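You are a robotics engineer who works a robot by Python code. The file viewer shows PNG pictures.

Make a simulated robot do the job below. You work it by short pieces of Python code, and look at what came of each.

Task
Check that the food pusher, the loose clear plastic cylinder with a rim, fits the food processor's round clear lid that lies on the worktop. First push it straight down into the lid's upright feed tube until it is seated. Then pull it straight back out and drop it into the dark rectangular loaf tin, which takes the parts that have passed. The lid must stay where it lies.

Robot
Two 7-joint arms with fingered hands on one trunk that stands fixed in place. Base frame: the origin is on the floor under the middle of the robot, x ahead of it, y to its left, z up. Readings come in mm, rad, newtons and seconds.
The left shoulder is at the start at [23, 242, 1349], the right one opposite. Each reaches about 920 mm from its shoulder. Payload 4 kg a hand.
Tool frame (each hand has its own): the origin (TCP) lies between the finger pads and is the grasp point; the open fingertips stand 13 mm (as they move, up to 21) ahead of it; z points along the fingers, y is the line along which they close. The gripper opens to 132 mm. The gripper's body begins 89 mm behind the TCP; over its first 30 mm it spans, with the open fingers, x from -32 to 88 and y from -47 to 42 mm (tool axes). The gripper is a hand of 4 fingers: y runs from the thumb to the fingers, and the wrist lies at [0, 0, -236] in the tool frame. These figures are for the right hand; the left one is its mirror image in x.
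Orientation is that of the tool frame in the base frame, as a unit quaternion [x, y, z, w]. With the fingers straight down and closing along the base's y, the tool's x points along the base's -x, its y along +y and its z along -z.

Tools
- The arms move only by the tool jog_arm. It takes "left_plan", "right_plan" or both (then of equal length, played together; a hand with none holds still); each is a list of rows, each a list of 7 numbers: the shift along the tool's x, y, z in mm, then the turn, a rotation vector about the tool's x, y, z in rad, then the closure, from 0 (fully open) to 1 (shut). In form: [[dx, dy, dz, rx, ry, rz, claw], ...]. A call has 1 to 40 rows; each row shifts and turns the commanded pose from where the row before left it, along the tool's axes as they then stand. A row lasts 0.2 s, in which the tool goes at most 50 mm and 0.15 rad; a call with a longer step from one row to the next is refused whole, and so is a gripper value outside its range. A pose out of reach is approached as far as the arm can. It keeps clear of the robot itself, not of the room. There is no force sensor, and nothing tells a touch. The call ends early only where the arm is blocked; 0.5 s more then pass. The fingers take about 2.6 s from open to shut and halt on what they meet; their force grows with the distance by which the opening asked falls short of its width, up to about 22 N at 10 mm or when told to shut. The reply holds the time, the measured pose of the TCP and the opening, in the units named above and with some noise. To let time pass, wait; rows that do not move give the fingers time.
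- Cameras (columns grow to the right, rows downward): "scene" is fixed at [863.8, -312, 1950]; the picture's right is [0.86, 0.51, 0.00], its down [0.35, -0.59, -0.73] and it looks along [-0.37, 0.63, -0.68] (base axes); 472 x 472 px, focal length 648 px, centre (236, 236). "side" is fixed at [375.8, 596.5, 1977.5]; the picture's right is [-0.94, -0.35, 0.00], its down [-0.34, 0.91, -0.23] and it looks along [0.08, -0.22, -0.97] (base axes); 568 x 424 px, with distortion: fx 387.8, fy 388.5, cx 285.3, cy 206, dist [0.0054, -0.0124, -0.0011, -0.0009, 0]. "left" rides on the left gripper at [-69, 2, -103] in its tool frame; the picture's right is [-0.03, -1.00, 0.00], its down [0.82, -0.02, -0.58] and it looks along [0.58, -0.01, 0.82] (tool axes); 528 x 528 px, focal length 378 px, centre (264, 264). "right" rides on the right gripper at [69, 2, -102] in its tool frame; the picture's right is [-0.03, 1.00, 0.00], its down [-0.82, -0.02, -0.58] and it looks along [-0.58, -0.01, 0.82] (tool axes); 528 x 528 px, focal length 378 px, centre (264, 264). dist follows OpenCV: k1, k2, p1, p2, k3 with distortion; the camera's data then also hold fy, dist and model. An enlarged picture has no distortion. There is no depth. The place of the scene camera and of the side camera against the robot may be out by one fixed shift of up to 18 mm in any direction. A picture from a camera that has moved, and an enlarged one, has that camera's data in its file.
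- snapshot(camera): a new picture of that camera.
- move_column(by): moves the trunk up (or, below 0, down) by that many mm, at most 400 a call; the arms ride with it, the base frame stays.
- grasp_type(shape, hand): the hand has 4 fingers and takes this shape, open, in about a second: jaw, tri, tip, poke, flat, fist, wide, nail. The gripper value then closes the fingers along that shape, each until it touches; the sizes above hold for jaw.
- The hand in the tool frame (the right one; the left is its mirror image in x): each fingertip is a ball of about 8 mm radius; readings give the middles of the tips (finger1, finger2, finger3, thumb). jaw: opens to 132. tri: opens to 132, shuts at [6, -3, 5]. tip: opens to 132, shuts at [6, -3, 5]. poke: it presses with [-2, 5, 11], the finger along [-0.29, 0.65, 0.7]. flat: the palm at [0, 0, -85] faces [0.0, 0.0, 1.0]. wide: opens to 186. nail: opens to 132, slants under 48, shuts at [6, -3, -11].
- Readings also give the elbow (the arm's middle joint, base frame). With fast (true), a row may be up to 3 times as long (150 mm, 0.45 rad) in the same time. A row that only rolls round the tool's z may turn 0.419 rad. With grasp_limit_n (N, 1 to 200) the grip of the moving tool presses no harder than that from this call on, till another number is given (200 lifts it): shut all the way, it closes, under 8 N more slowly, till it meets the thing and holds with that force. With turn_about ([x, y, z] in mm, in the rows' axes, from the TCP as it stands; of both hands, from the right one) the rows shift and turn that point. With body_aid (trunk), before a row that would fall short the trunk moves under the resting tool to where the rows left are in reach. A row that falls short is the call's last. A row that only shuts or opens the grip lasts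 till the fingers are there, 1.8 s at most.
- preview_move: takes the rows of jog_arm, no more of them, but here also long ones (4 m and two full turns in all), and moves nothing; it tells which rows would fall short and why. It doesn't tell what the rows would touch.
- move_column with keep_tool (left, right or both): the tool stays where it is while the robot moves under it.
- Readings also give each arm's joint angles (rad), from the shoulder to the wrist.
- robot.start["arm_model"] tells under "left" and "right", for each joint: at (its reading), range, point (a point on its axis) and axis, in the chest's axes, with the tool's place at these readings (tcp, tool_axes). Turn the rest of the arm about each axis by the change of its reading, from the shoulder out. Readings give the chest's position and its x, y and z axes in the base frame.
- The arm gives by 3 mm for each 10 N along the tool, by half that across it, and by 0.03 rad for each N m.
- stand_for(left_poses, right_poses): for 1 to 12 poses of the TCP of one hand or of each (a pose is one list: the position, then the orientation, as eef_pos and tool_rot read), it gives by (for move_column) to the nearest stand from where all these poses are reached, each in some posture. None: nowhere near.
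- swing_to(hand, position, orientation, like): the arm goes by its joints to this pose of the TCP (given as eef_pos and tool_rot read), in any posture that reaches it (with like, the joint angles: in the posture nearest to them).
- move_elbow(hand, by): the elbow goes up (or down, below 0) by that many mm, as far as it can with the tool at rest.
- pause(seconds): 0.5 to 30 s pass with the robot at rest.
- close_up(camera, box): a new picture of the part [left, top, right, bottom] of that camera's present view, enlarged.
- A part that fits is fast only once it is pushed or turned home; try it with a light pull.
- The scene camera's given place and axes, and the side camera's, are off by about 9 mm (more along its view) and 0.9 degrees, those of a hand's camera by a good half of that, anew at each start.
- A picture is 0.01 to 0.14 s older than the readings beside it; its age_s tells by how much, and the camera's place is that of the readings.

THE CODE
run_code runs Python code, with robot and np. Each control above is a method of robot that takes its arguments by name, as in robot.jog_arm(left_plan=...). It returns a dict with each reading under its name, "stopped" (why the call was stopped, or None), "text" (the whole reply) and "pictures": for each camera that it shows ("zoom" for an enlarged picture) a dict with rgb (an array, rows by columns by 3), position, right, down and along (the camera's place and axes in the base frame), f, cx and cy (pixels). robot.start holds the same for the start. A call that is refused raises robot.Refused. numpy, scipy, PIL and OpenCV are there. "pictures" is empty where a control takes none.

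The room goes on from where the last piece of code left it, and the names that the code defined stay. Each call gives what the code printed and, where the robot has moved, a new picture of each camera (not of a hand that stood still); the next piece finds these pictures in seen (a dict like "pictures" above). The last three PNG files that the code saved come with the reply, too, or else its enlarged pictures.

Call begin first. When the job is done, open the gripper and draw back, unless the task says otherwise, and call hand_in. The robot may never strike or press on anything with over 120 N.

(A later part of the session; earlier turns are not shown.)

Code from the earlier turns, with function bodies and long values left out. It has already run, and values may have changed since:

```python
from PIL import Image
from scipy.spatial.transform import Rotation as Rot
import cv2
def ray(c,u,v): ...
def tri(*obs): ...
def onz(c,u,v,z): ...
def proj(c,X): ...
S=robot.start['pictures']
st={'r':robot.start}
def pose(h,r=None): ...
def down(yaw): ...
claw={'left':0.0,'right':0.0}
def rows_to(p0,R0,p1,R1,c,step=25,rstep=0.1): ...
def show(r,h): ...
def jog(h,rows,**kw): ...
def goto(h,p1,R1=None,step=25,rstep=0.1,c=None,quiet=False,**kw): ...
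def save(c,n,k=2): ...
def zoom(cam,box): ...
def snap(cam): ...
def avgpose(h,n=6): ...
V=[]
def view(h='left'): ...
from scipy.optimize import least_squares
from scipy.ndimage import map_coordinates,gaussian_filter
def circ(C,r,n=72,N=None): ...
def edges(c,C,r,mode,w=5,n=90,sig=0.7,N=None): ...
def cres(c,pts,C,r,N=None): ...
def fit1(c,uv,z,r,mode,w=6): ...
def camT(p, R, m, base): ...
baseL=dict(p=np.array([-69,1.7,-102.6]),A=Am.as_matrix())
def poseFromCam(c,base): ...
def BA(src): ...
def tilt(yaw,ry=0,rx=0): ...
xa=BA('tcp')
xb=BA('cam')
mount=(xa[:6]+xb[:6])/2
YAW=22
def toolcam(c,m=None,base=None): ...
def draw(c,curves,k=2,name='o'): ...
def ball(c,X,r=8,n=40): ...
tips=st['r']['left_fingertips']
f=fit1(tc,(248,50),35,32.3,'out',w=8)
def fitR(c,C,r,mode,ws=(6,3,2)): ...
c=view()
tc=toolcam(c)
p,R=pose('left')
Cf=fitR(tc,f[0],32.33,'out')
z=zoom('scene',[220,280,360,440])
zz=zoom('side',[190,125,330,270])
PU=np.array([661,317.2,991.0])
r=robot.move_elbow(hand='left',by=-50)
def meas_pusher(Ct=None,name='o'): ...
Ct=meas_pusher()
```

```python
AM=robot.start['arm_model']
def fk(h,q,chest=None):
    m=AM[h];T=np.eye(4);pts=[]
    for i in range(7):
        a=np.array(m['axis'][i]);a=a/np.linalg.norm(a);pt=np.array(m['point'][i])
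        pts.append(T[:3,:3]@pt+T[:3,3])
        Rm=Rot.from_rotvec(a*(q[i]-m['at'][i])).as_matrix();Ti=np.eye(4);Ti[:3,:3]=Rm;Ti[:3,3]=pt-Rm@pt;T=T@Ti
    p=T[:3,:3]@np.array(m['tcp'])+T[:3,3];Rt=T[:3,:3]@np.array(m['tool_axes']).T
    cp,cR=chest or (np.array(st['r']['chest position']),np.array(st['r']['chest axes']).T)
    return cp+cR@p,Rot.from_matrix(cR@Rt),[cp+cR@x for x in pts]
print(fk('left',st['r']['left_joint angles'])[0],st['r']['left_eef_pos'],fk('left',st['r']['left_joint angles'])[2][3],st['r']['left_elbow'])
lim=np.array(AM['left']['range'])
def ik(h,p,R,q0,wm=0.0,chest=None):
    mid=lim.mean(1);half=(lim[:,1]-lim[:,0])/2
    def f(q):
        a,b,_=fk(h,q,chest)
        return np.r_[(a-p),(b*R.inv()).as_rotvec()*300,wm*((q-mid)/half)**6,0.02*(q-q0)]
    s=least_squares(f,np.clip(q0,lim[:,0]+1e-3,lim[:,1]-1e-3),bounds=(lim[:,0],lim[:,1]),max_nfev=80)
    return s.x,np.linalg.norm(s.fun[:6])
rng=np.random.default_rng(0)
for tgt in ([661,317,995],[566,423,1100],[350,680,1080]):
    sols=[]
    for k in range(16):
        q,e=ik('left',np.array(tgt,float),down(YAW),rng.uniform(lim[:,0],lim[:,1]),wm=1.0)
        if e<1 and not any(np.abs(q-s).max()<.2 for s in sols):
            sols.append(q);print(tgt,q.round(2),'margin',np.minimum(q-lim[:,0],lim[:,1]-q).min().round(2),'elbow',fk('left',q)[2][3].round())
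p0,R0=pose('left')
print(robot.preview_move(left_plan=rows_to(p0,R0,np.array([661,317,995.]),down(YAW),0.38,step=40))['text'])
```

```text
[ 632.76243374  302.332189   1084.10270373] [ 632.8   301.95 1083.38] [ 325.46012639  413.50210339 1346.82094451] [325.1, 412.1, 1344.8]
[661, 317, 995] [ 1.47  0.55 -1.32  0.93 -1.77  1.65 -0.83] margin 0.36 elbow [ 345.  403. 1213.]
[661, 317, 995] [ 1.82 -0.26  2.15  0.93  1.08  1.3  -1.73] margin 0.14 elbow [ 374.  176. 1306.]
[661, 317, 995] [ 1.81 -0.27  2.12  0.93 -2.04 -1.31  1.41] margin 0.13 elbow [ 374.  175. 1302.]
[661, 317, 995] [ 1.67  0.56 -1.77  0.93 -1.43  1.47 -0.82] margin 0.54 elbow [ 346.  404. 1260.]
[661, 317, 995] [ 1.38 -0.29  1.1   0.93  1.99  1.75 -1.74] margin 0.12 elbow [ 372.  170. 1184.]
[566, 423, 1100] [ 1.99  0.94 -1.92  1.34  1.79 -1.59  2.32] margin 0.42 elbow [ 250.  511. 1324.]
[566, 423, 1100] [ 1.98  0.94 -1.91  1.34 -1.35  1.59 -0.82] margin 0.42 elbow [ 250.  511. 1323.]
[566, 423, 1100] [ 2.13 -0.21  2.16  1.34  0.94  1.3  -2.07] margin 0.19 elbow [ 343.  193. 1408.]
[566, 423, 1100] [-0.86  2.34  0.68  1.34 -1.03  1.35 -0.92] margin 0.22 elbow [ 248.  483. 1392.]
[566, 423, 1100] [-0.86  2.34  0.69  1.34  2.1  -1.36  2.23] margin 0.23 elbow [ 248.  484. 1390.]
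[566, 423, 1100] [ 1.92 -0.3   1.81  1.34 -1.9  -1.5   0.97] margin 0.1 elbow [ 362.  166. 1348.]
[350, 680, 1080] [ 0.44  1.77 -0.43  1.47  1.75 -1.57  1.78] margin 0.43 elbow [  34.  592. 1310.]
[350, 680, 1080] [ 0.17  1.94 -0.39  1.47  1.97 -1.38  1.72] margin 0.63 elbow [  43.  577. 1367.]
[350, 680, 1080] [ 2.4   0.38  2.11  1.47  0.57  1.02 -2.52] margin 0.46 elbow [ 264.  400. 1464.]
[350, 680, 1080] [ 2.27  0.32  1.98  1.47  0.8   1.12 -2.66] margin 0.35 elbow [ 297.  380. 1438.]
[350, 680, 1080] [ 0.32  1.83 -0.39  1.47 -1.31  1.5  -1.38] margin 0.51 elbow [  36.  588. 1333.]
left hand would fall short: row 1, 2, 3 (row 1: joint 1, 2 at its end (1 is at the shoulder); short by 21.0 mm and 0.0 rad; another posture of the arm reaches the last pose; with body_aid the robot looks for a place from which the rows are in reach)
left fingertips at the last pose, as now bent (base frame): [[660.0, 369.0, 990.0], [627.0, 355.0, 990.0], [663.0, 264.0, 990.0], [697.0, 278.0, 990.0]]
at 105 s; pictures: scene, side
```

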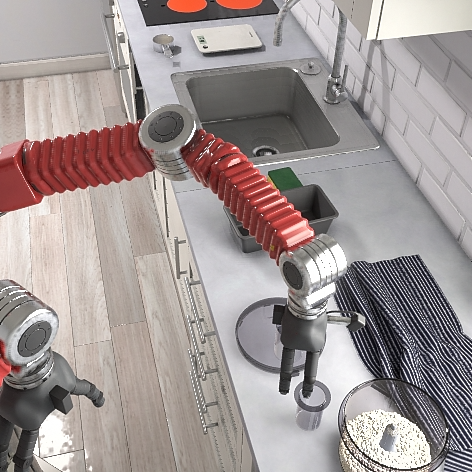

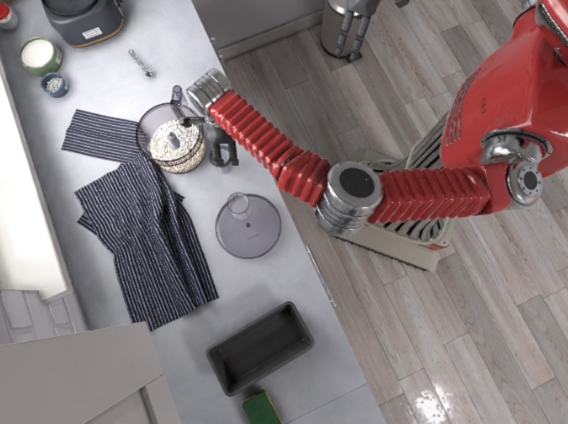

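```python
goto('left',[600,310,1110],down(YAW),step=15)
goto('left',[400,330,1170],down(YAW),step=30)
qn=np.array(st['r']['left_joint angles'])
tg=np.array([430,330,1170.])
for q0 in ([2.0,0.9,-1.9,1.8,-1.35,1.6,-0.8],[2.2,1.2,-2.1,1.8,-1.35,1.6,-0.8]):
    q,e=ik('left',tg,down(YAW),np.array(q0),wm=0.3);print(q.round(2),e)
    for t in np.linspace(0,1,9):
        a,b,pts=fk('left',qn+(q-qn)*t);print('  ',a.round(),b.apply([0,0,1]).round(2),pts[3].round(),pts[5].round())
```

```text
left t 107.1 pos [ 600.9  309.1 1110.3] yaw/pitch/roll [22.01 -0.13 -0.09] w 82.8 stopped None q [-1.059, 2.473, 1.042, 1.286, -1.157, 1.471, -0.688]
left t 109.1 pos [ 397.7  332.2 1170.6] yaw/pitch/roll [22.15 -0.38 -0.16] w 82.8 stopped None q [-0.661, 2.012, 1.012, 2.042, -1.159, 1.637, -0.361]
[ 2.3   1.08 -1.97  1.93 -1.2   1.67 -0.39] 0.00011400936697475953
   [ 396.  332. 1172.] [ 0.01 -0.   -1.  ] [ 154.  552. 1372.] [ 395.  332. 1408.]
   [ 380.  398. 1178.] [ 0.04 -0.03 -1.  ] [  94.  572. 1364.] [ 371.  404. 1414.]
   [ 364.  434. 1166.] [ 0.06 -0.12 -0.99] [  55.  587. 1331.] [ 350.  461. 1400.]
   [ 360.  437. 1143.] [ 0.07 -0.23 -0.97] [  45.  596. 1288.] [ 345.  492. 1373.]
   [ 372.  412. 1124.] [ 0.05 -0.33 -0.94] [  64.  596. 1252.] [ 360.  490. 1347.]
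   [ 391.  373. 1118.] [ 0.01 -0.37 -0.93] [ 103.  590. 1238.] [ 387.  460. 1338.]
   [ 408.  336. 1124.] [-0.02 -0.32 -0.95] [ 147.  578. 1254.] [ 414.  412. 1348.]
   [ 422.  318. 1141.] [-0.03 -0.19 -0.98] [ 179.  561. 1298.] [ 429.  363. 1373.]
   [ 430.  330. 1170.] [ 0. -0. -1.] [ 184.  542. 1362.] [ 430.  330. 1406.]
[ 2.3   1.08 -1.97  1.93 -1.2   1.67 -0.39] 0.00011391086410434778
   [ 396.  332. 1172.] [ 0.01 -0.   -1.  ] [ 154.  552. 1372.] [ 395.  332. 1408.]
   [ 380.  398. 1178.] [ 0.04 -0.03 -1.  ] [  94.  572. 1364.] [ 371.  404. 1414.]
   [ 364.  434. 1166.] [ 0.06 -0.12 -0.99] [  55.  587. 1331.] [ 350.  461. 1400.]
   [ 360.  437. 1143.] [ 0.07 -0.23 -0.97] [  45.  596. 1288.] [ 345.  492. 1373.]
   [ 372.  412. 1124.] [ 0.05 -0.33 -0.94] [  64.  596. 1252.] [ 360.  490. 1347.]
   [ 391.  373. 1118.] [ 0.01 -0.37 -0.93] [ 104.  590. 1238.] [ 387.  460. 1338.]
   [ 408.  336. 1124.] [-0.02 -0.32 -0.95] [ 147.  578. 1254.] [ 414.  412. 1348.]
   [ 422.  318. 1141.] [-0.03 -0.19 -0.98] [ 179.  561. 1298.] [ 429.  363. 1373.]
   [ 430.  330. 1170.] [ 0. -0. -1.] [ 184.  542. 1362.] [ 430.  330. 1406.]
at 109 s; pictures: scene, left, side
```

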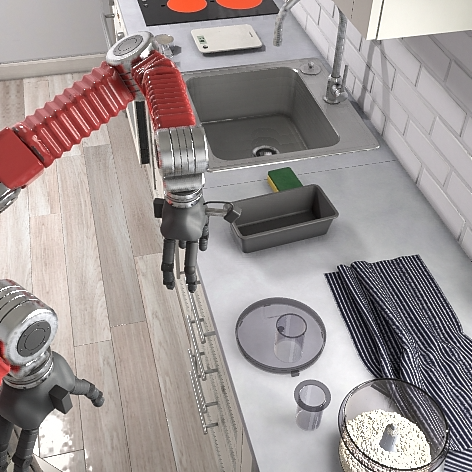

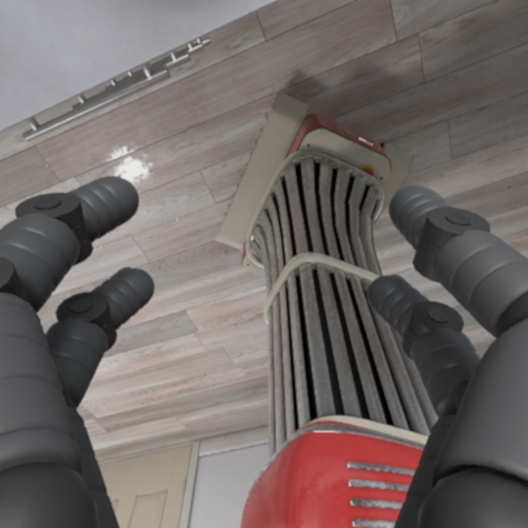

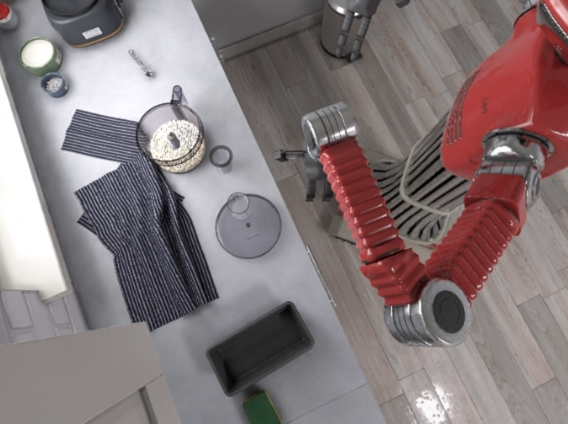

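```python
r=robot.swing_to(hand='left',position=[430,330,1170],orientation=[float(v) for v in down(YAW).as_quat()],like=[2.3,1.08,-1.97,1.93,-1.2,1.67,-0.39]);st['r']=r;show(r,'left')
p0,R0=pose('left')
rows=rows_to(p0,R0,np.array([661,317,1080.]),down(YAW),0.38,step=40)+rows_to(np.array([661,317,1080.]),down(YAW),np.array([661,317,990.]),down(YAW),0.38,step=40)
print(robot.preview_move(left_plan=rows)['text'])
if r['left_joint angles'][0]>1:
    goto('left',[661,317,1080],down(YAW),step=25)
    Ct=meas_pusher()
```

```text
left t 116.9 pos [ 429.9  330.2 1169.7] yaw/pitch/roll [21.9   0.07 -0.25] w 82.8 stopped None q [2.234, 1.098, -1.876, 1.927, -1.22, 1.714, -0.375]
every row is in reach
left fingertips at the last pose, as now bent (base frame): [[660.0, 370.0, 986.0], [626.0, 357.0, 986.0], [663.0, 266.0, 985.0], [696.0, 279.0, 985.0]]
left t 119.3 pos [ 663.1  316.9 1082.2] yaw/pitch/roll [21.9   0.11 -0.02] w 82.8 stopped None q [1.857, 0.527, -1.904, 0.895, -1.274, 1.548, -0.859]
view 17 [ 662.8  317.1 1082.6] [0.05 0.07 0.05] [21.94 -0.16  0.09] cam in tool [ -69.     2.3 -102.9]
pred [ 1.88  0.68 91.62] fit in tool [ 0.65 -0.8  90.99] (90, 90) base [662.7 316.3 991.6]
at 122 s; pictures: scene, left, side, o.png
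```

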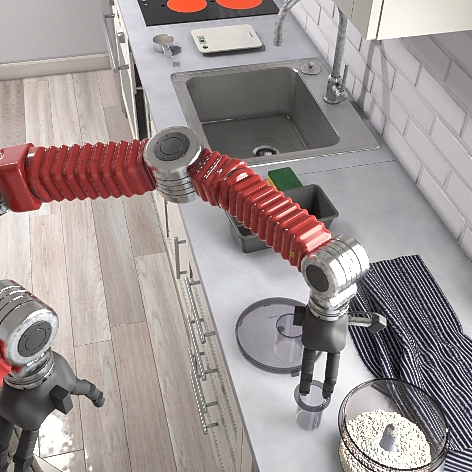

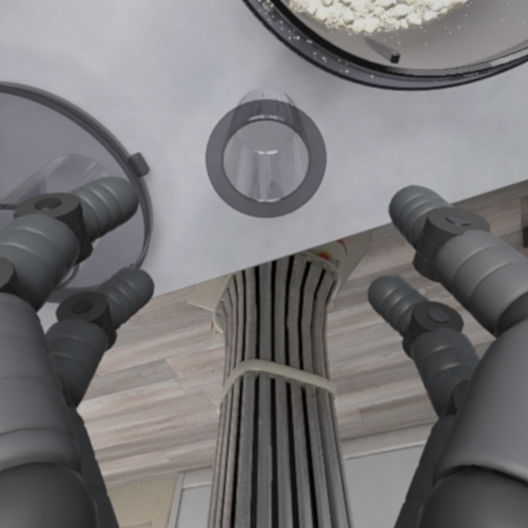

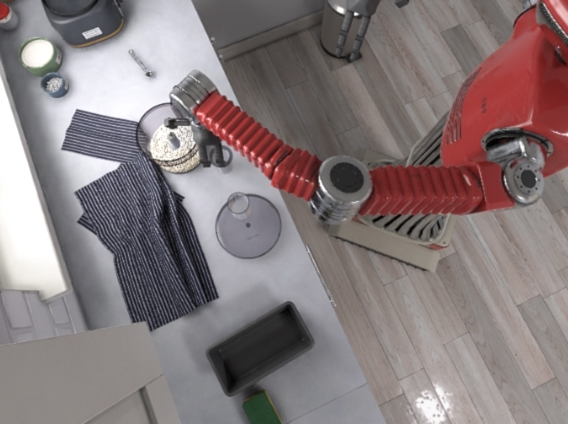

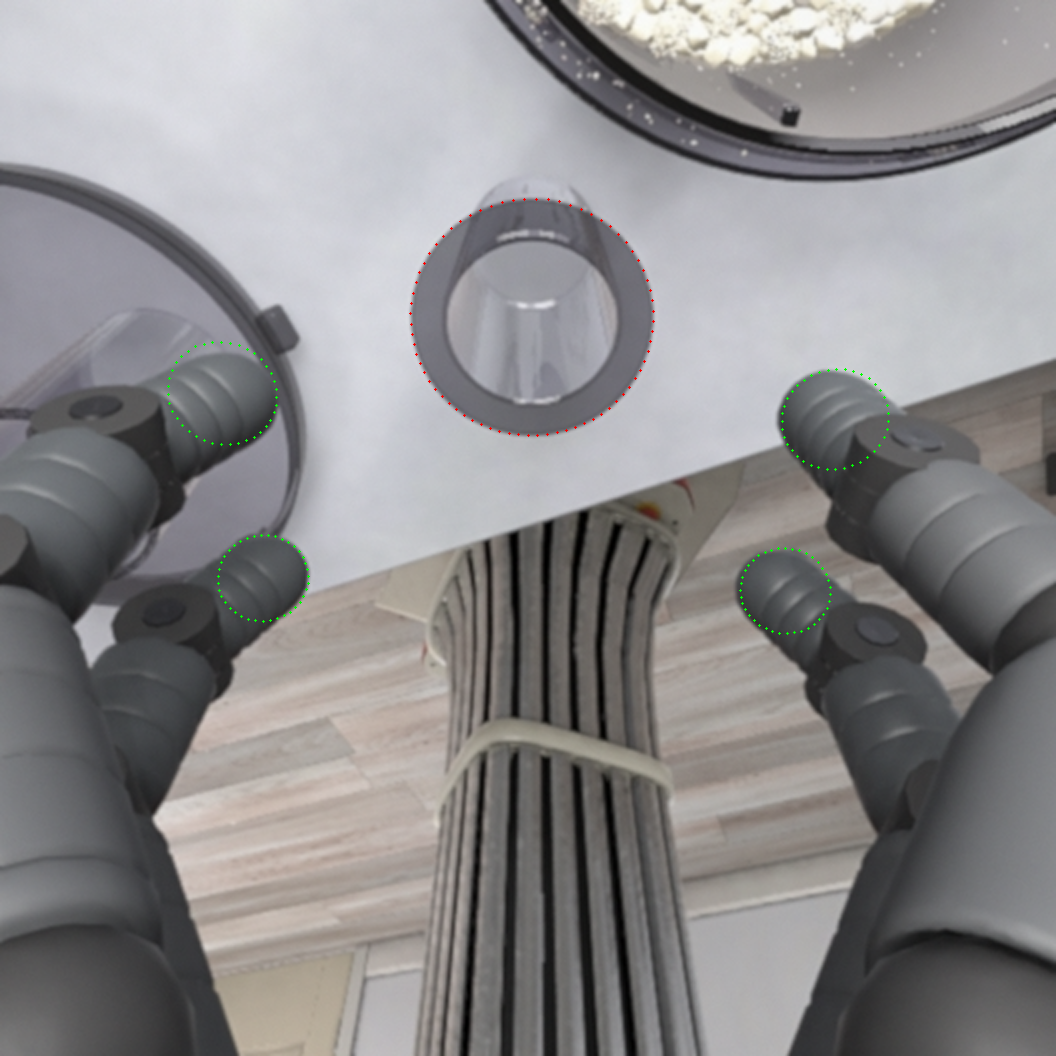

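```python
def rel(h,d,step=8,rv=(0,0,0),quiet=False,**kw):
    d=np.array(d,float);n=int(max(1,np.ceil(np.linalg.norm(d)/step)))
    r=jog(h,[[*map(float,d/n),*map(float,np.array(rv)/n),claw[h]]]*n,**kw)
    if not quiet:show(r,h)
    return r
rel('left',[Ct[0],Ct[1],60],step=10)
Ct=meas_pusher([0,0,31])
if np.hypot(Ct[0],Ct[1])<4:
    rel('left',[Ct[0],Ct[1],Ct[2]-3.5],step=6)
    Ct=meas_pusher([0,0,3.5])
    z=zoom('scene',[275,355,355,435]);save(z,'z')
```

```text
left t 124.1 pos [ 660.6  316.5 1021.2] yaw/pitch/roll [22.01 -0.11  0.02] w 82.8 stopped None q [1.772, 0.548, -1.913, 0.944, -1.307, 1.447, -0.831]
view 18 [ 660.5  316.2 1021.4] [0.   0.04 0.04] [21.9  -0.04  0.01] cam in tool [ -69.4    1.4 -102.1]
pred [ 0  0 31] fit in tool [-0.8  -0.03 29.47] (90, 85) base [661.3 316.5 991.9]
left t 128.6 pos [663.  318.6 996.4] yaw/pitch/roll [21.9  -0.11  0.02] w 82.8 stopped None q [1.728, 0.541, -1.913, 0.927, -1.318, 1.41, -0.84]
view 19 [662.9 318.4 996.6] [0.   0.05 0.04] [21.9  -0.11  0.02] cam in tool [ -68.6    0.4 -102.5]
pred [0.  0.  3.5] fit in tool [ 1.49 -0.14  3.71] (90, 65) base [661.6 317.7 992.9]
at 132 s; pictures: scene, left, side, o.png, z.png
```

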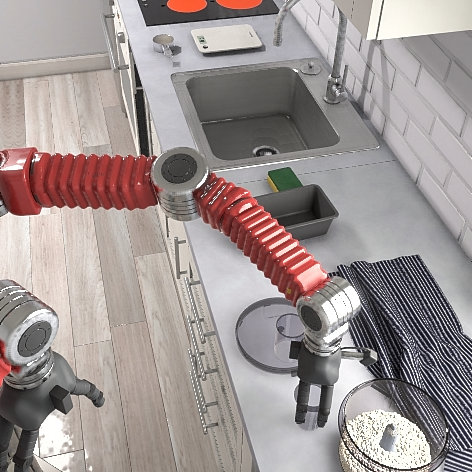

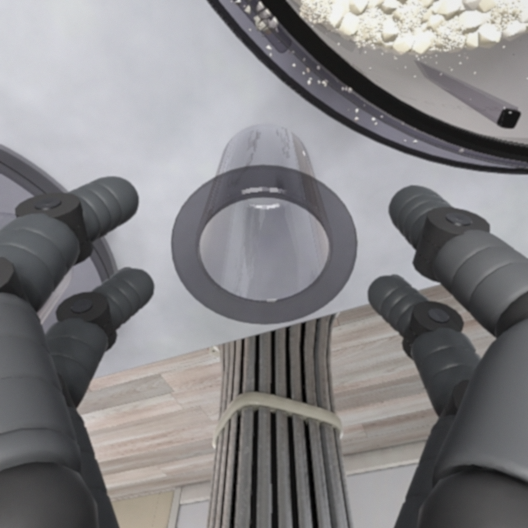

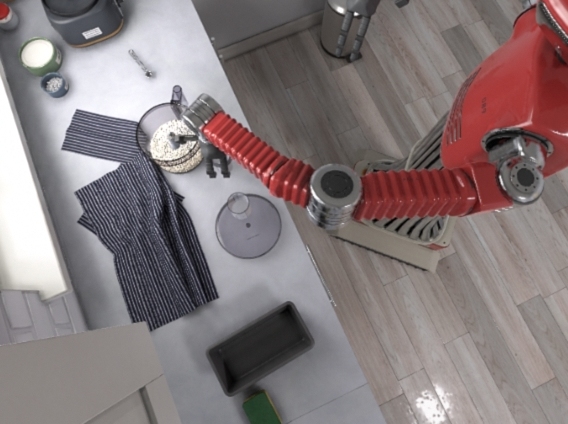

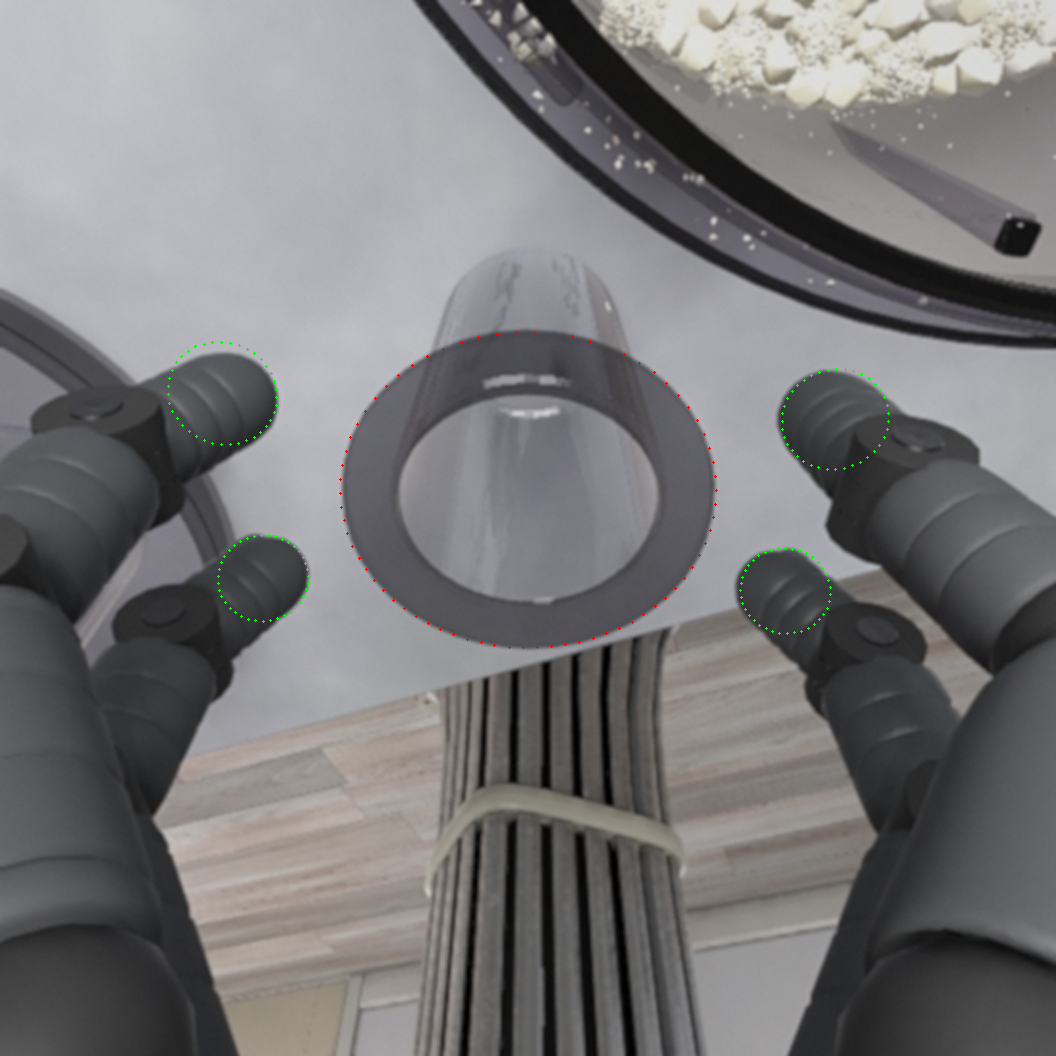

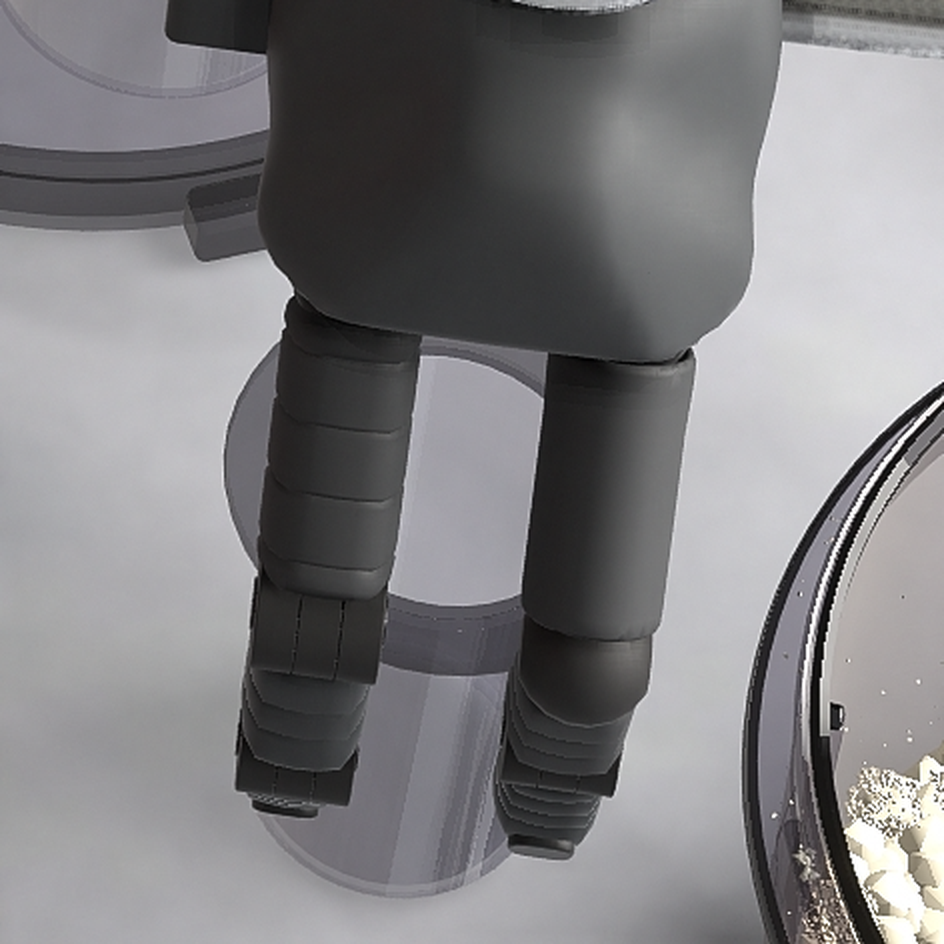

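```python
def diskres(c,pts,C,r,t,N=None):
    nz=np.array([0,0,1.]) if N is None else N.apply([0,0,1.])
    a=cres(c,pts,C+nz*t/2,r,N);b=cres(c,pts,C-nz*t/2,r,N)
    return np.minimum(a,b)
tc=toolcam(V[19]['c']);pts=edges(tc,Ct,32.33,'out',2,n=180)
for r_ in (32.0,32.3):
    s=least_squares(lambda x:diskres(tc,pts,x[:3],r_,x[3]),[*Ct,2],loss='cauchy',f_scale=.5);print(r_,s.x,s.cost)
rel('left',[1.2,0,1.3])
claw['left']=0.49
r=jog('left',[[0,0,0,0,0,0,0.49]]);print(r['left_width'])
Ct=meas_pusher([0,0,3.5])
```

```text
32.0 [ 1.44444456 -0.15426286  4.2525813   2.11296408] 5.654919494462455
32.3 [ 2.12915532 -0.17173543  5.27948164  2.13277492] 5.654919494503041
left t 132.1 pos [661.4 318.2 993. ] yaw/pitch/roll [21.9  -0.13 -0.09] w 82.8 stopped None q [1.728, 0.545, -1.915, 0.937, -1.319, 1.407, -0.834]
66.2
view 20 [661.5 318.3 993. ] [0.   0.   0.05] [21.9  -0.13 -0.09] cam in tool [ -70.6    0.5 -103. ]
pred [0.  0.  3.5] fit in tool [ 0.26 -0.47  1.92] (90, 65) base [661.4 317.8 991.1]
at 136 s; pictures: scene, left, side, o.png
```

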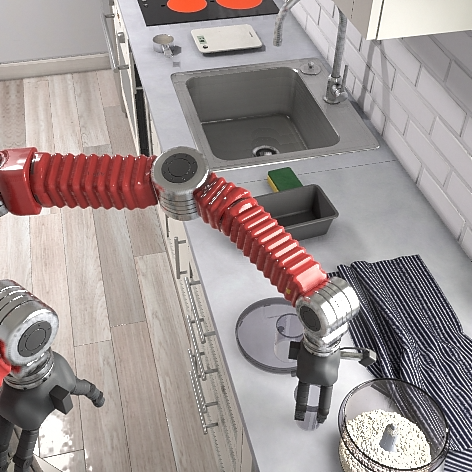

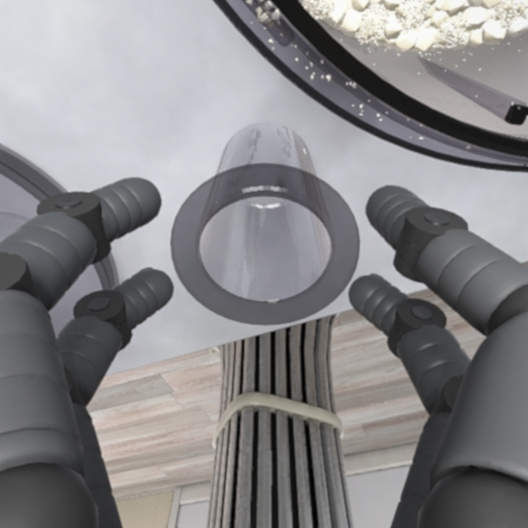

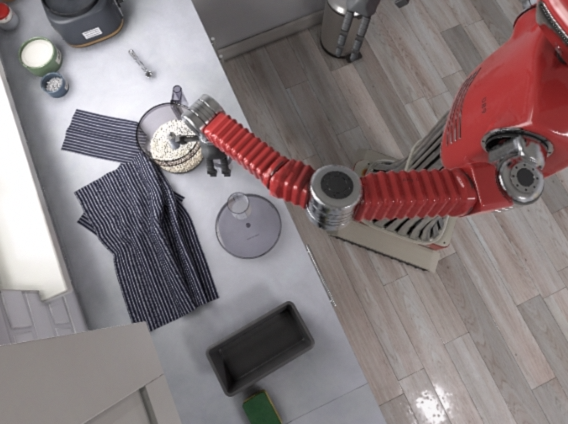

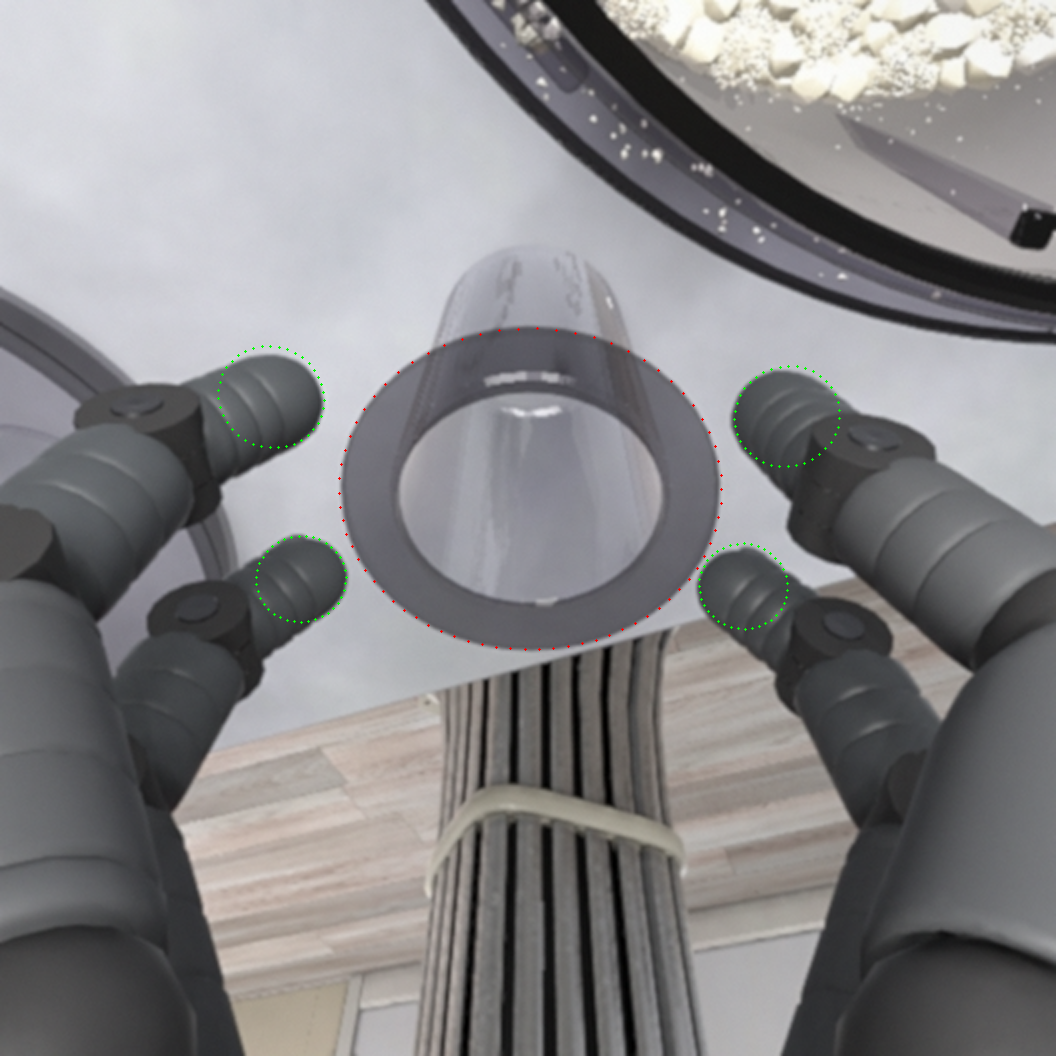

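```python
claw['left']=1.0
r=jog('left',[[0,0,0,0,0,0,1.0]]*2,grasp_limit_n=6);print(r['left_width'],r['left_fingertips'],r['stopped'])
r=jog('left',[[0,0,0,0,0,0,1.0]]*3,grasp_limit_n=12);print(r['left_width'],r['left_fingertips'],r['stopped'])
Ct=meas_pusher([0,0,3])
z=zoom('scene',[275,355,355,435]);save(z,'z')
```

```text
41.0 [[-18.1, 26.5, 4.2], [17.8, 25.8, 3.7], [17.5, -24.7, 3.6], [-18.5, -29.1, 4.8]] None
36.6 [[-18.1, 24.0, 3.9], [17.4, 25.6, 4.0], [18.7, -23.2, 3.5], [-18.7, -24.4, 4.0]] None
view 21 [661.5 318.3 992.9] [0. 0. 0.] [21.9  -0.13 -0.09] cam in tool [ -70.6    0.5 -103.1]
pred [0 0 3] fit in tool [-1.13 -2.48 -0.14] (12, 6) base [663.5 316.4 993. ]
at 142 s; pictures: scene, left, side, o.png, z.png
```

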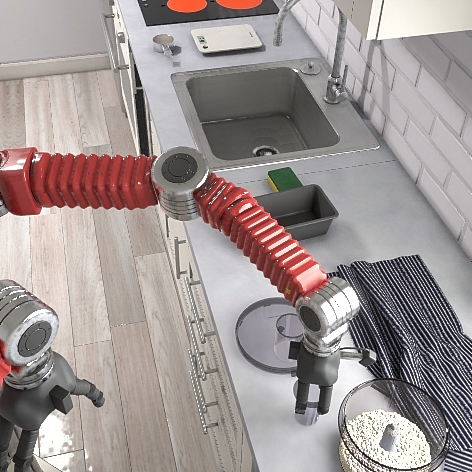

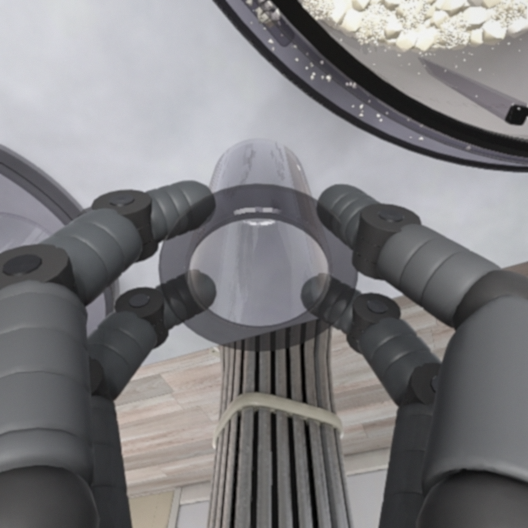

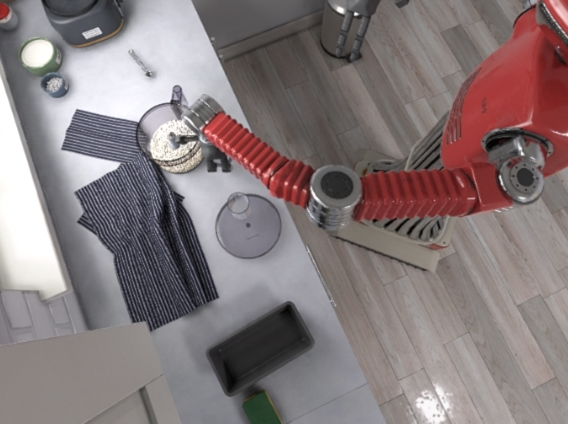

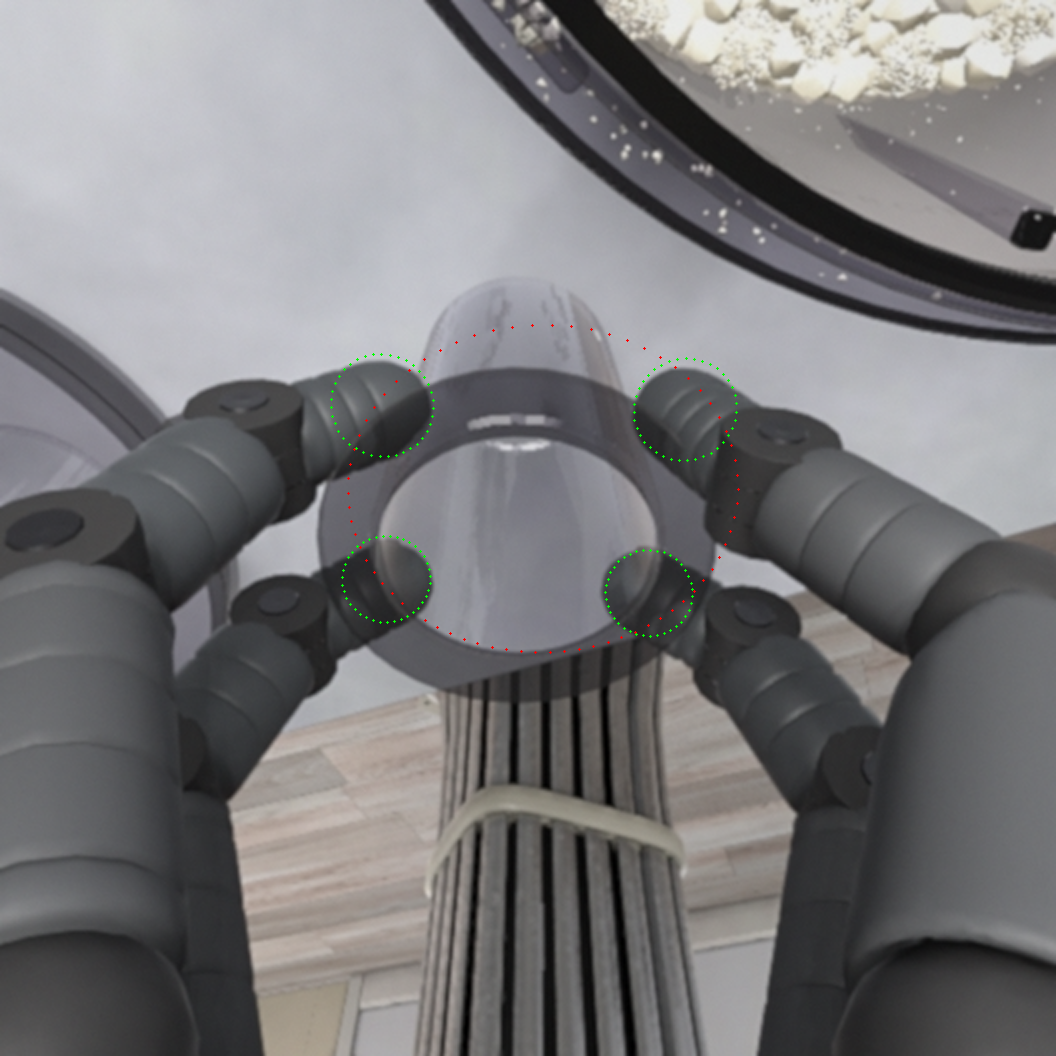

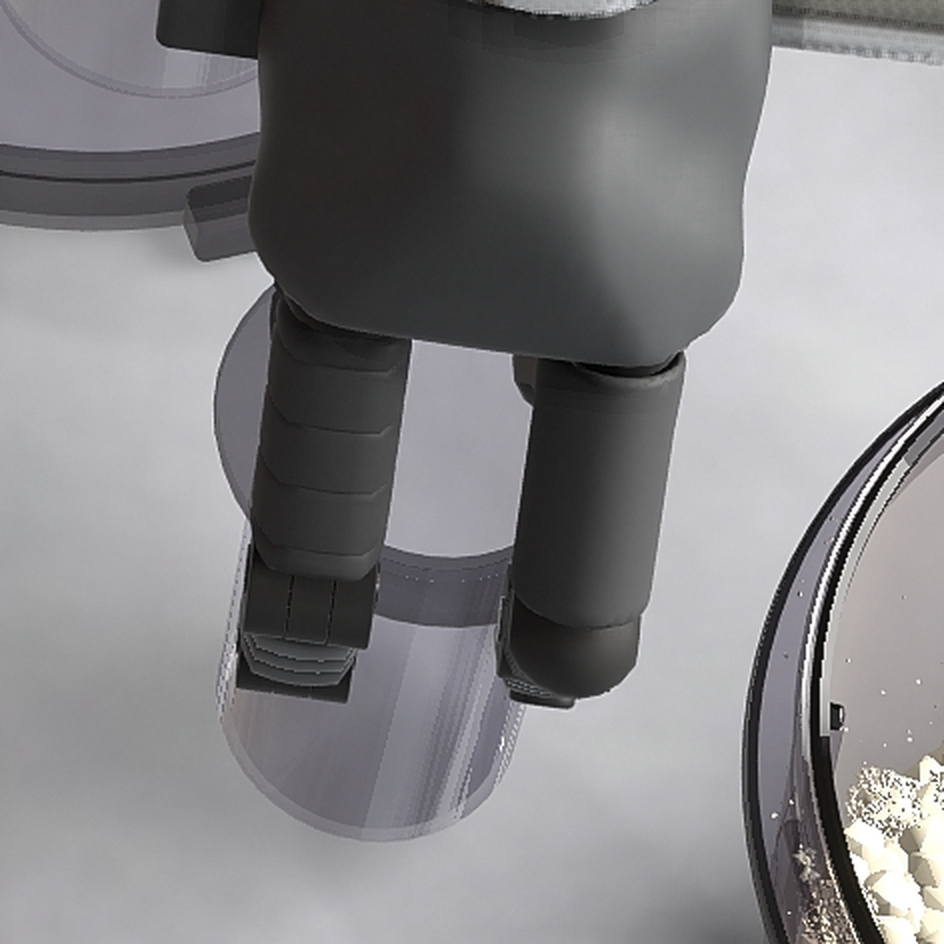

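```python
rel('left',[0,0,-30],step=6)
goto('left',[640,345,1110],down(YAW),step=12)
c=view();tc=toolcam(c);print(st['r']['left_fingertips'],st['r']['left_width'])
zl=zoom('left',[140,110,390,360]);save(zl,'zl')
p,R=pose('left');uv=proj(S['scene'],p+[0,0,-40]);print(uv)
z=zoom('scene',[uv[0]-40,uv[1]-35,uv[0]+40,uv[1]+45]);save(z,'z')
```

```text
left t 143.4 pos [ 660.5  316.9 1022.7] yaw/pitch/roll [22.01  0.   -0.  ] w 36.9 stopped None q [1.772, 0.552, -1.902, 0.946, -1.314, 1.456, -0.831]
left t 145.5 pos [ 639.8  345.7 1108.8] yaw/pitch/roll [22.01  0.   -0.  ] w 36.4 stopped None q [1.913, 0.632, -1.895, 1.018, -1.29, 1.581, -0.841]
view 22 [ 639.2  345.  1110.7] [0.19 0.28 0.63] [22.11 -0.11  0.02] cam in tool [ -69.     0.8 -101.8]
[[-17.9, 23.2, 4.0], [17.4, 25.6, 4.0], [17.8, -22.4, 4.7], [-18.7, -24.4, 4.0]] 36.6
[318.99573884 339.40741742]
at 149 s; pictures: scene, left, side, zl.png, z.png
```

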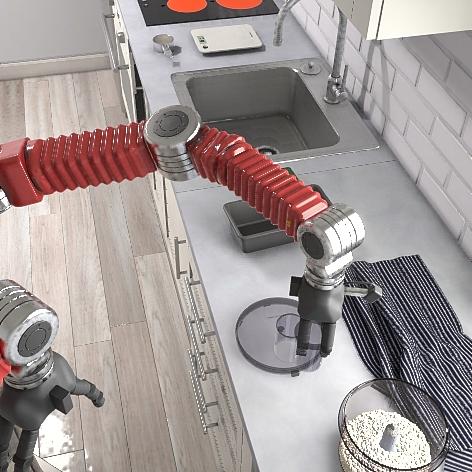

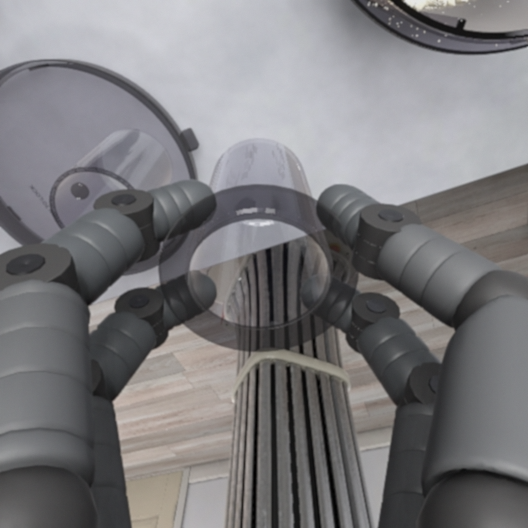

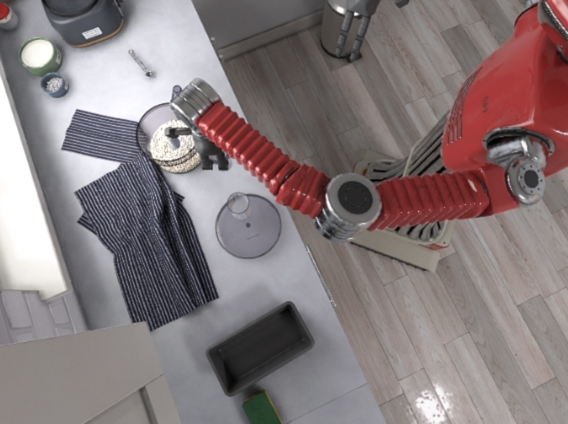

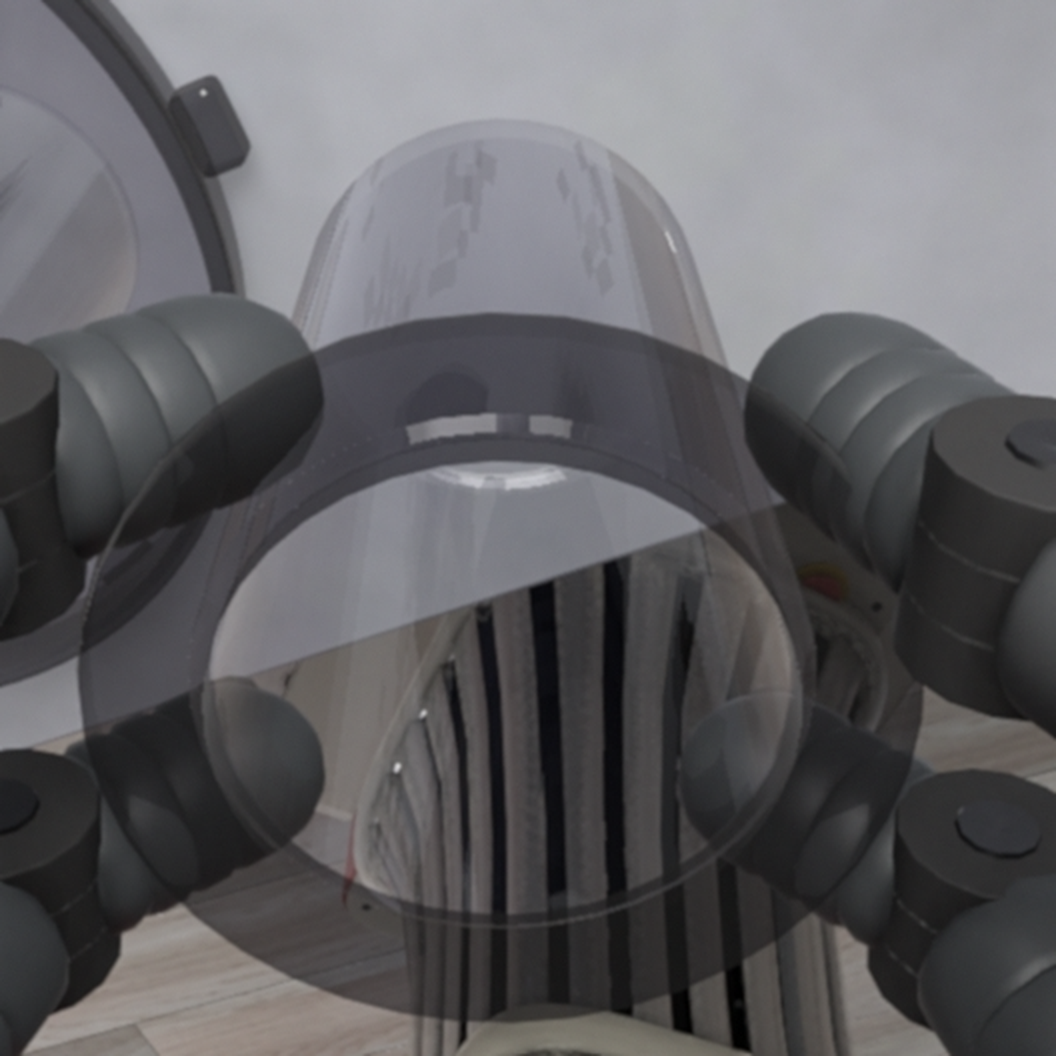

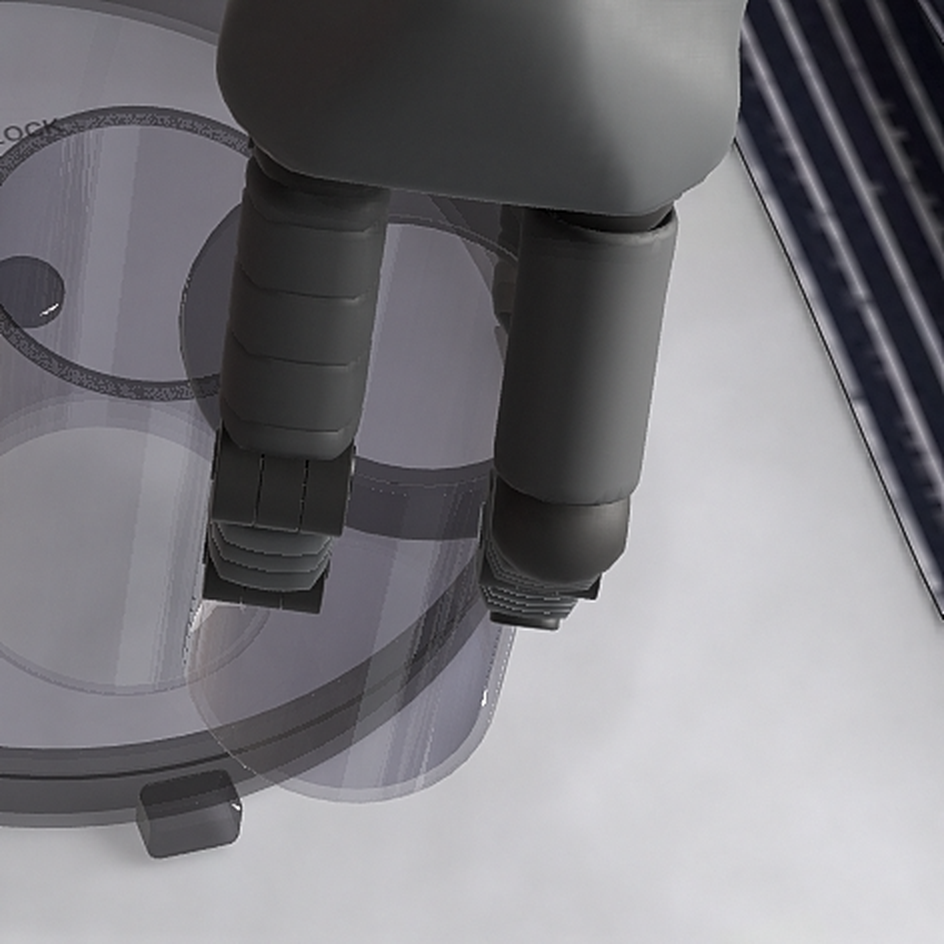

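```python
def hull_pts(c,C,N,r,s0,s1,n=160):
    nz=N.apply([0,0,1.])
    P=np.vstack([proj(c,circ(C+nz*s0,r,180,N)),proj(c,circ(C+nz*s1,r,180,N))]).astype(np.float32)
    H=cv2.convexHull(P)[:,0].astype(float);H=np.vstack([H,H[:1]])
    L=np.r_[0,np.cumsum(np.linalg.norm(np.diff(H,axis=0),axis=1))];t=np.linspace(0,L[-1],n,endpoint=False)
    Q=np.stack([np.interp(t,L,H[:,0]),np.interp(t,L,H[:,1])],1)
    T=np.roll(Q,-1,0)-np.roll(Q,1,0);Nn=np.stack([T[:,1],-T[:,0]],1);Nn/=np.linalg.norm(Nn,axis=1)[:,None]
    Nn*=np.sign(((Q-Q.mean(0))*Nn).sum(1))[:,None]
    return Q,Nn
def edge_at(c,Q,Nn,w,thr=5,sig=0.7,first=False,d=.8):
    g=gaussian_filter(c['rgb'].astype(float).mean(2),sig);s=np.arange(-w,w+.01,.1);out=[]
    for p,nn in zip(Q,Nn):
        pts=p+s[:,None]*nn
        f=lambda d:map_coordinates(g,[(pts+d*nn)[:,1]-.5,(pts+d*nn)[:,0]-.5],order=1)
        sc=f(d)-f(-d);i=sc.argmax()
        if first:
            pk=[j for j in range(1,len(s)-1) if sc[j]>=sc[j-1] and sc[j]>sc[j+1] and sc[j]>thr]
            if not pk: continue
            i=pk[-1]
        if sc[i]>thr and 0<i<len(s)-1: out.append(pts[i])
    return np.array(out)
def cylres(c,pts,C,N,r,s0,s1):
    nz=N.apply([0,0,1.])
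    return np.min([cres(c,pts,C+nz*s,r,N) for s in np.linspace(s0,s1,41)],0)
RR=32.1;TH=2.1
def fit_rim(c,C,N,ws=(4,2)):
    for w in ws:
        Q,Nn=hull_pts(c,C,N,RR,-TH/2,TH/2);pr=edge_at(c,Q,Nn,w)
        s=least_squares(lambda x:diskres(c,pr,x,RR,TH,N),C,loss='cauchy',f_scale=.4);C=s.x
    return C,pr
I=Rot.identity()
t20=toolcam(V[20]['c']);C20,pr=fit_rim(t20,np.array([.5,-.5,3.]),I);print('rim20',C20)
L,rb=78,24.2
for w in (5,3,2):
    Q,Nn=hull_pts(t20,C20,I,rb,0,L);m=(Q[:,1]<166);pb=edge_at(t20,Q[m],Nn[m],w,thr=4,first=True)
    s=least_squares(lambda x:cylres(t20,pb,C20,Rot.from_rotvec([x[2],0,0]),x[1],0,x[0]),[L,rb,0],loss='cauchy',f_scale=.4);L,rb,tx=s.x
print('L,rb,tx',s.x,len(pb),s.cost)
draw(t20,[(pb,(255,0,0)),(pr,(0,255,0))],k=2,name='a')
def fit_held(c,x0,ymax=188,name='b'):
    x=np.array(x0,float)
    for w in (5,3,2):
        N=Rot.from_rotvec([x[3],x[4],0])
        Q,Nn=hull_pts(c,x[:3],N,RR,-TH/2,TH/2);pr=edge_at(c,Q,Nn,w)
        Q,Nn=hull_pts(c,x[:3],N,rb,0,L);m=(Q[:,1]<ymax);pb=edge_at(c,Q[m],Nn[m],w,thr=4,first=True)
        def f(x):
            N=Rot.from_rotvec([x[3],x[4],0])
            return np.r_[diskres(c,pr,x[:3],RR,TH,N),cylres(c,pb,x[:3],N,rb,0,L)]
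        s=least_squares(f,x,loss='cauchy',f_scale=.4,x_scale=[1,1,1,.02,.02]);x=s.x
    N=Rot.from_rotvec([x[3],x[4],0])
    print('held rim',x[:3].round(2),'tilt deg',np.degrees(x[3:]).round(2),'bottom',(x[:3]+N.apply([0,0,L])).round(2),len(pr),len(pb),round(s.cost,1))
    draw(c,[(pb,(255,0,0)),(pr,(0,255,0)),(hull_pts(c,x[:3],N,rb,0,L)[0],(255,255,0))],k=2,name=name)
    return x
xh=fit_held(toolcam(V[21]['c']),[1,1.7,-6.5,0,0],name='c')
xh=fit_held(toolcam(V[22]['c']),xh)
```

```text
rim20 [ 0.50194816 -0.4607016   2.90942971]
L,rb,tx [80.08137485 23.61852718  0.0040385 ] 36 0.3766153599056019
held rim [ 3.08  1.43 -7.34] tilt deg [-0.82  1.68] bottom [ 5.43  2.58 72.7 ] 120 41 6.9
held rim [ 3.11  1.34 -7.63] tilt deg [-0.92  1.58] bottom [ 5.31  2.63 72.41] 128 46 6.4
at 149 s; pictures: a.png, c.png, b.png
```

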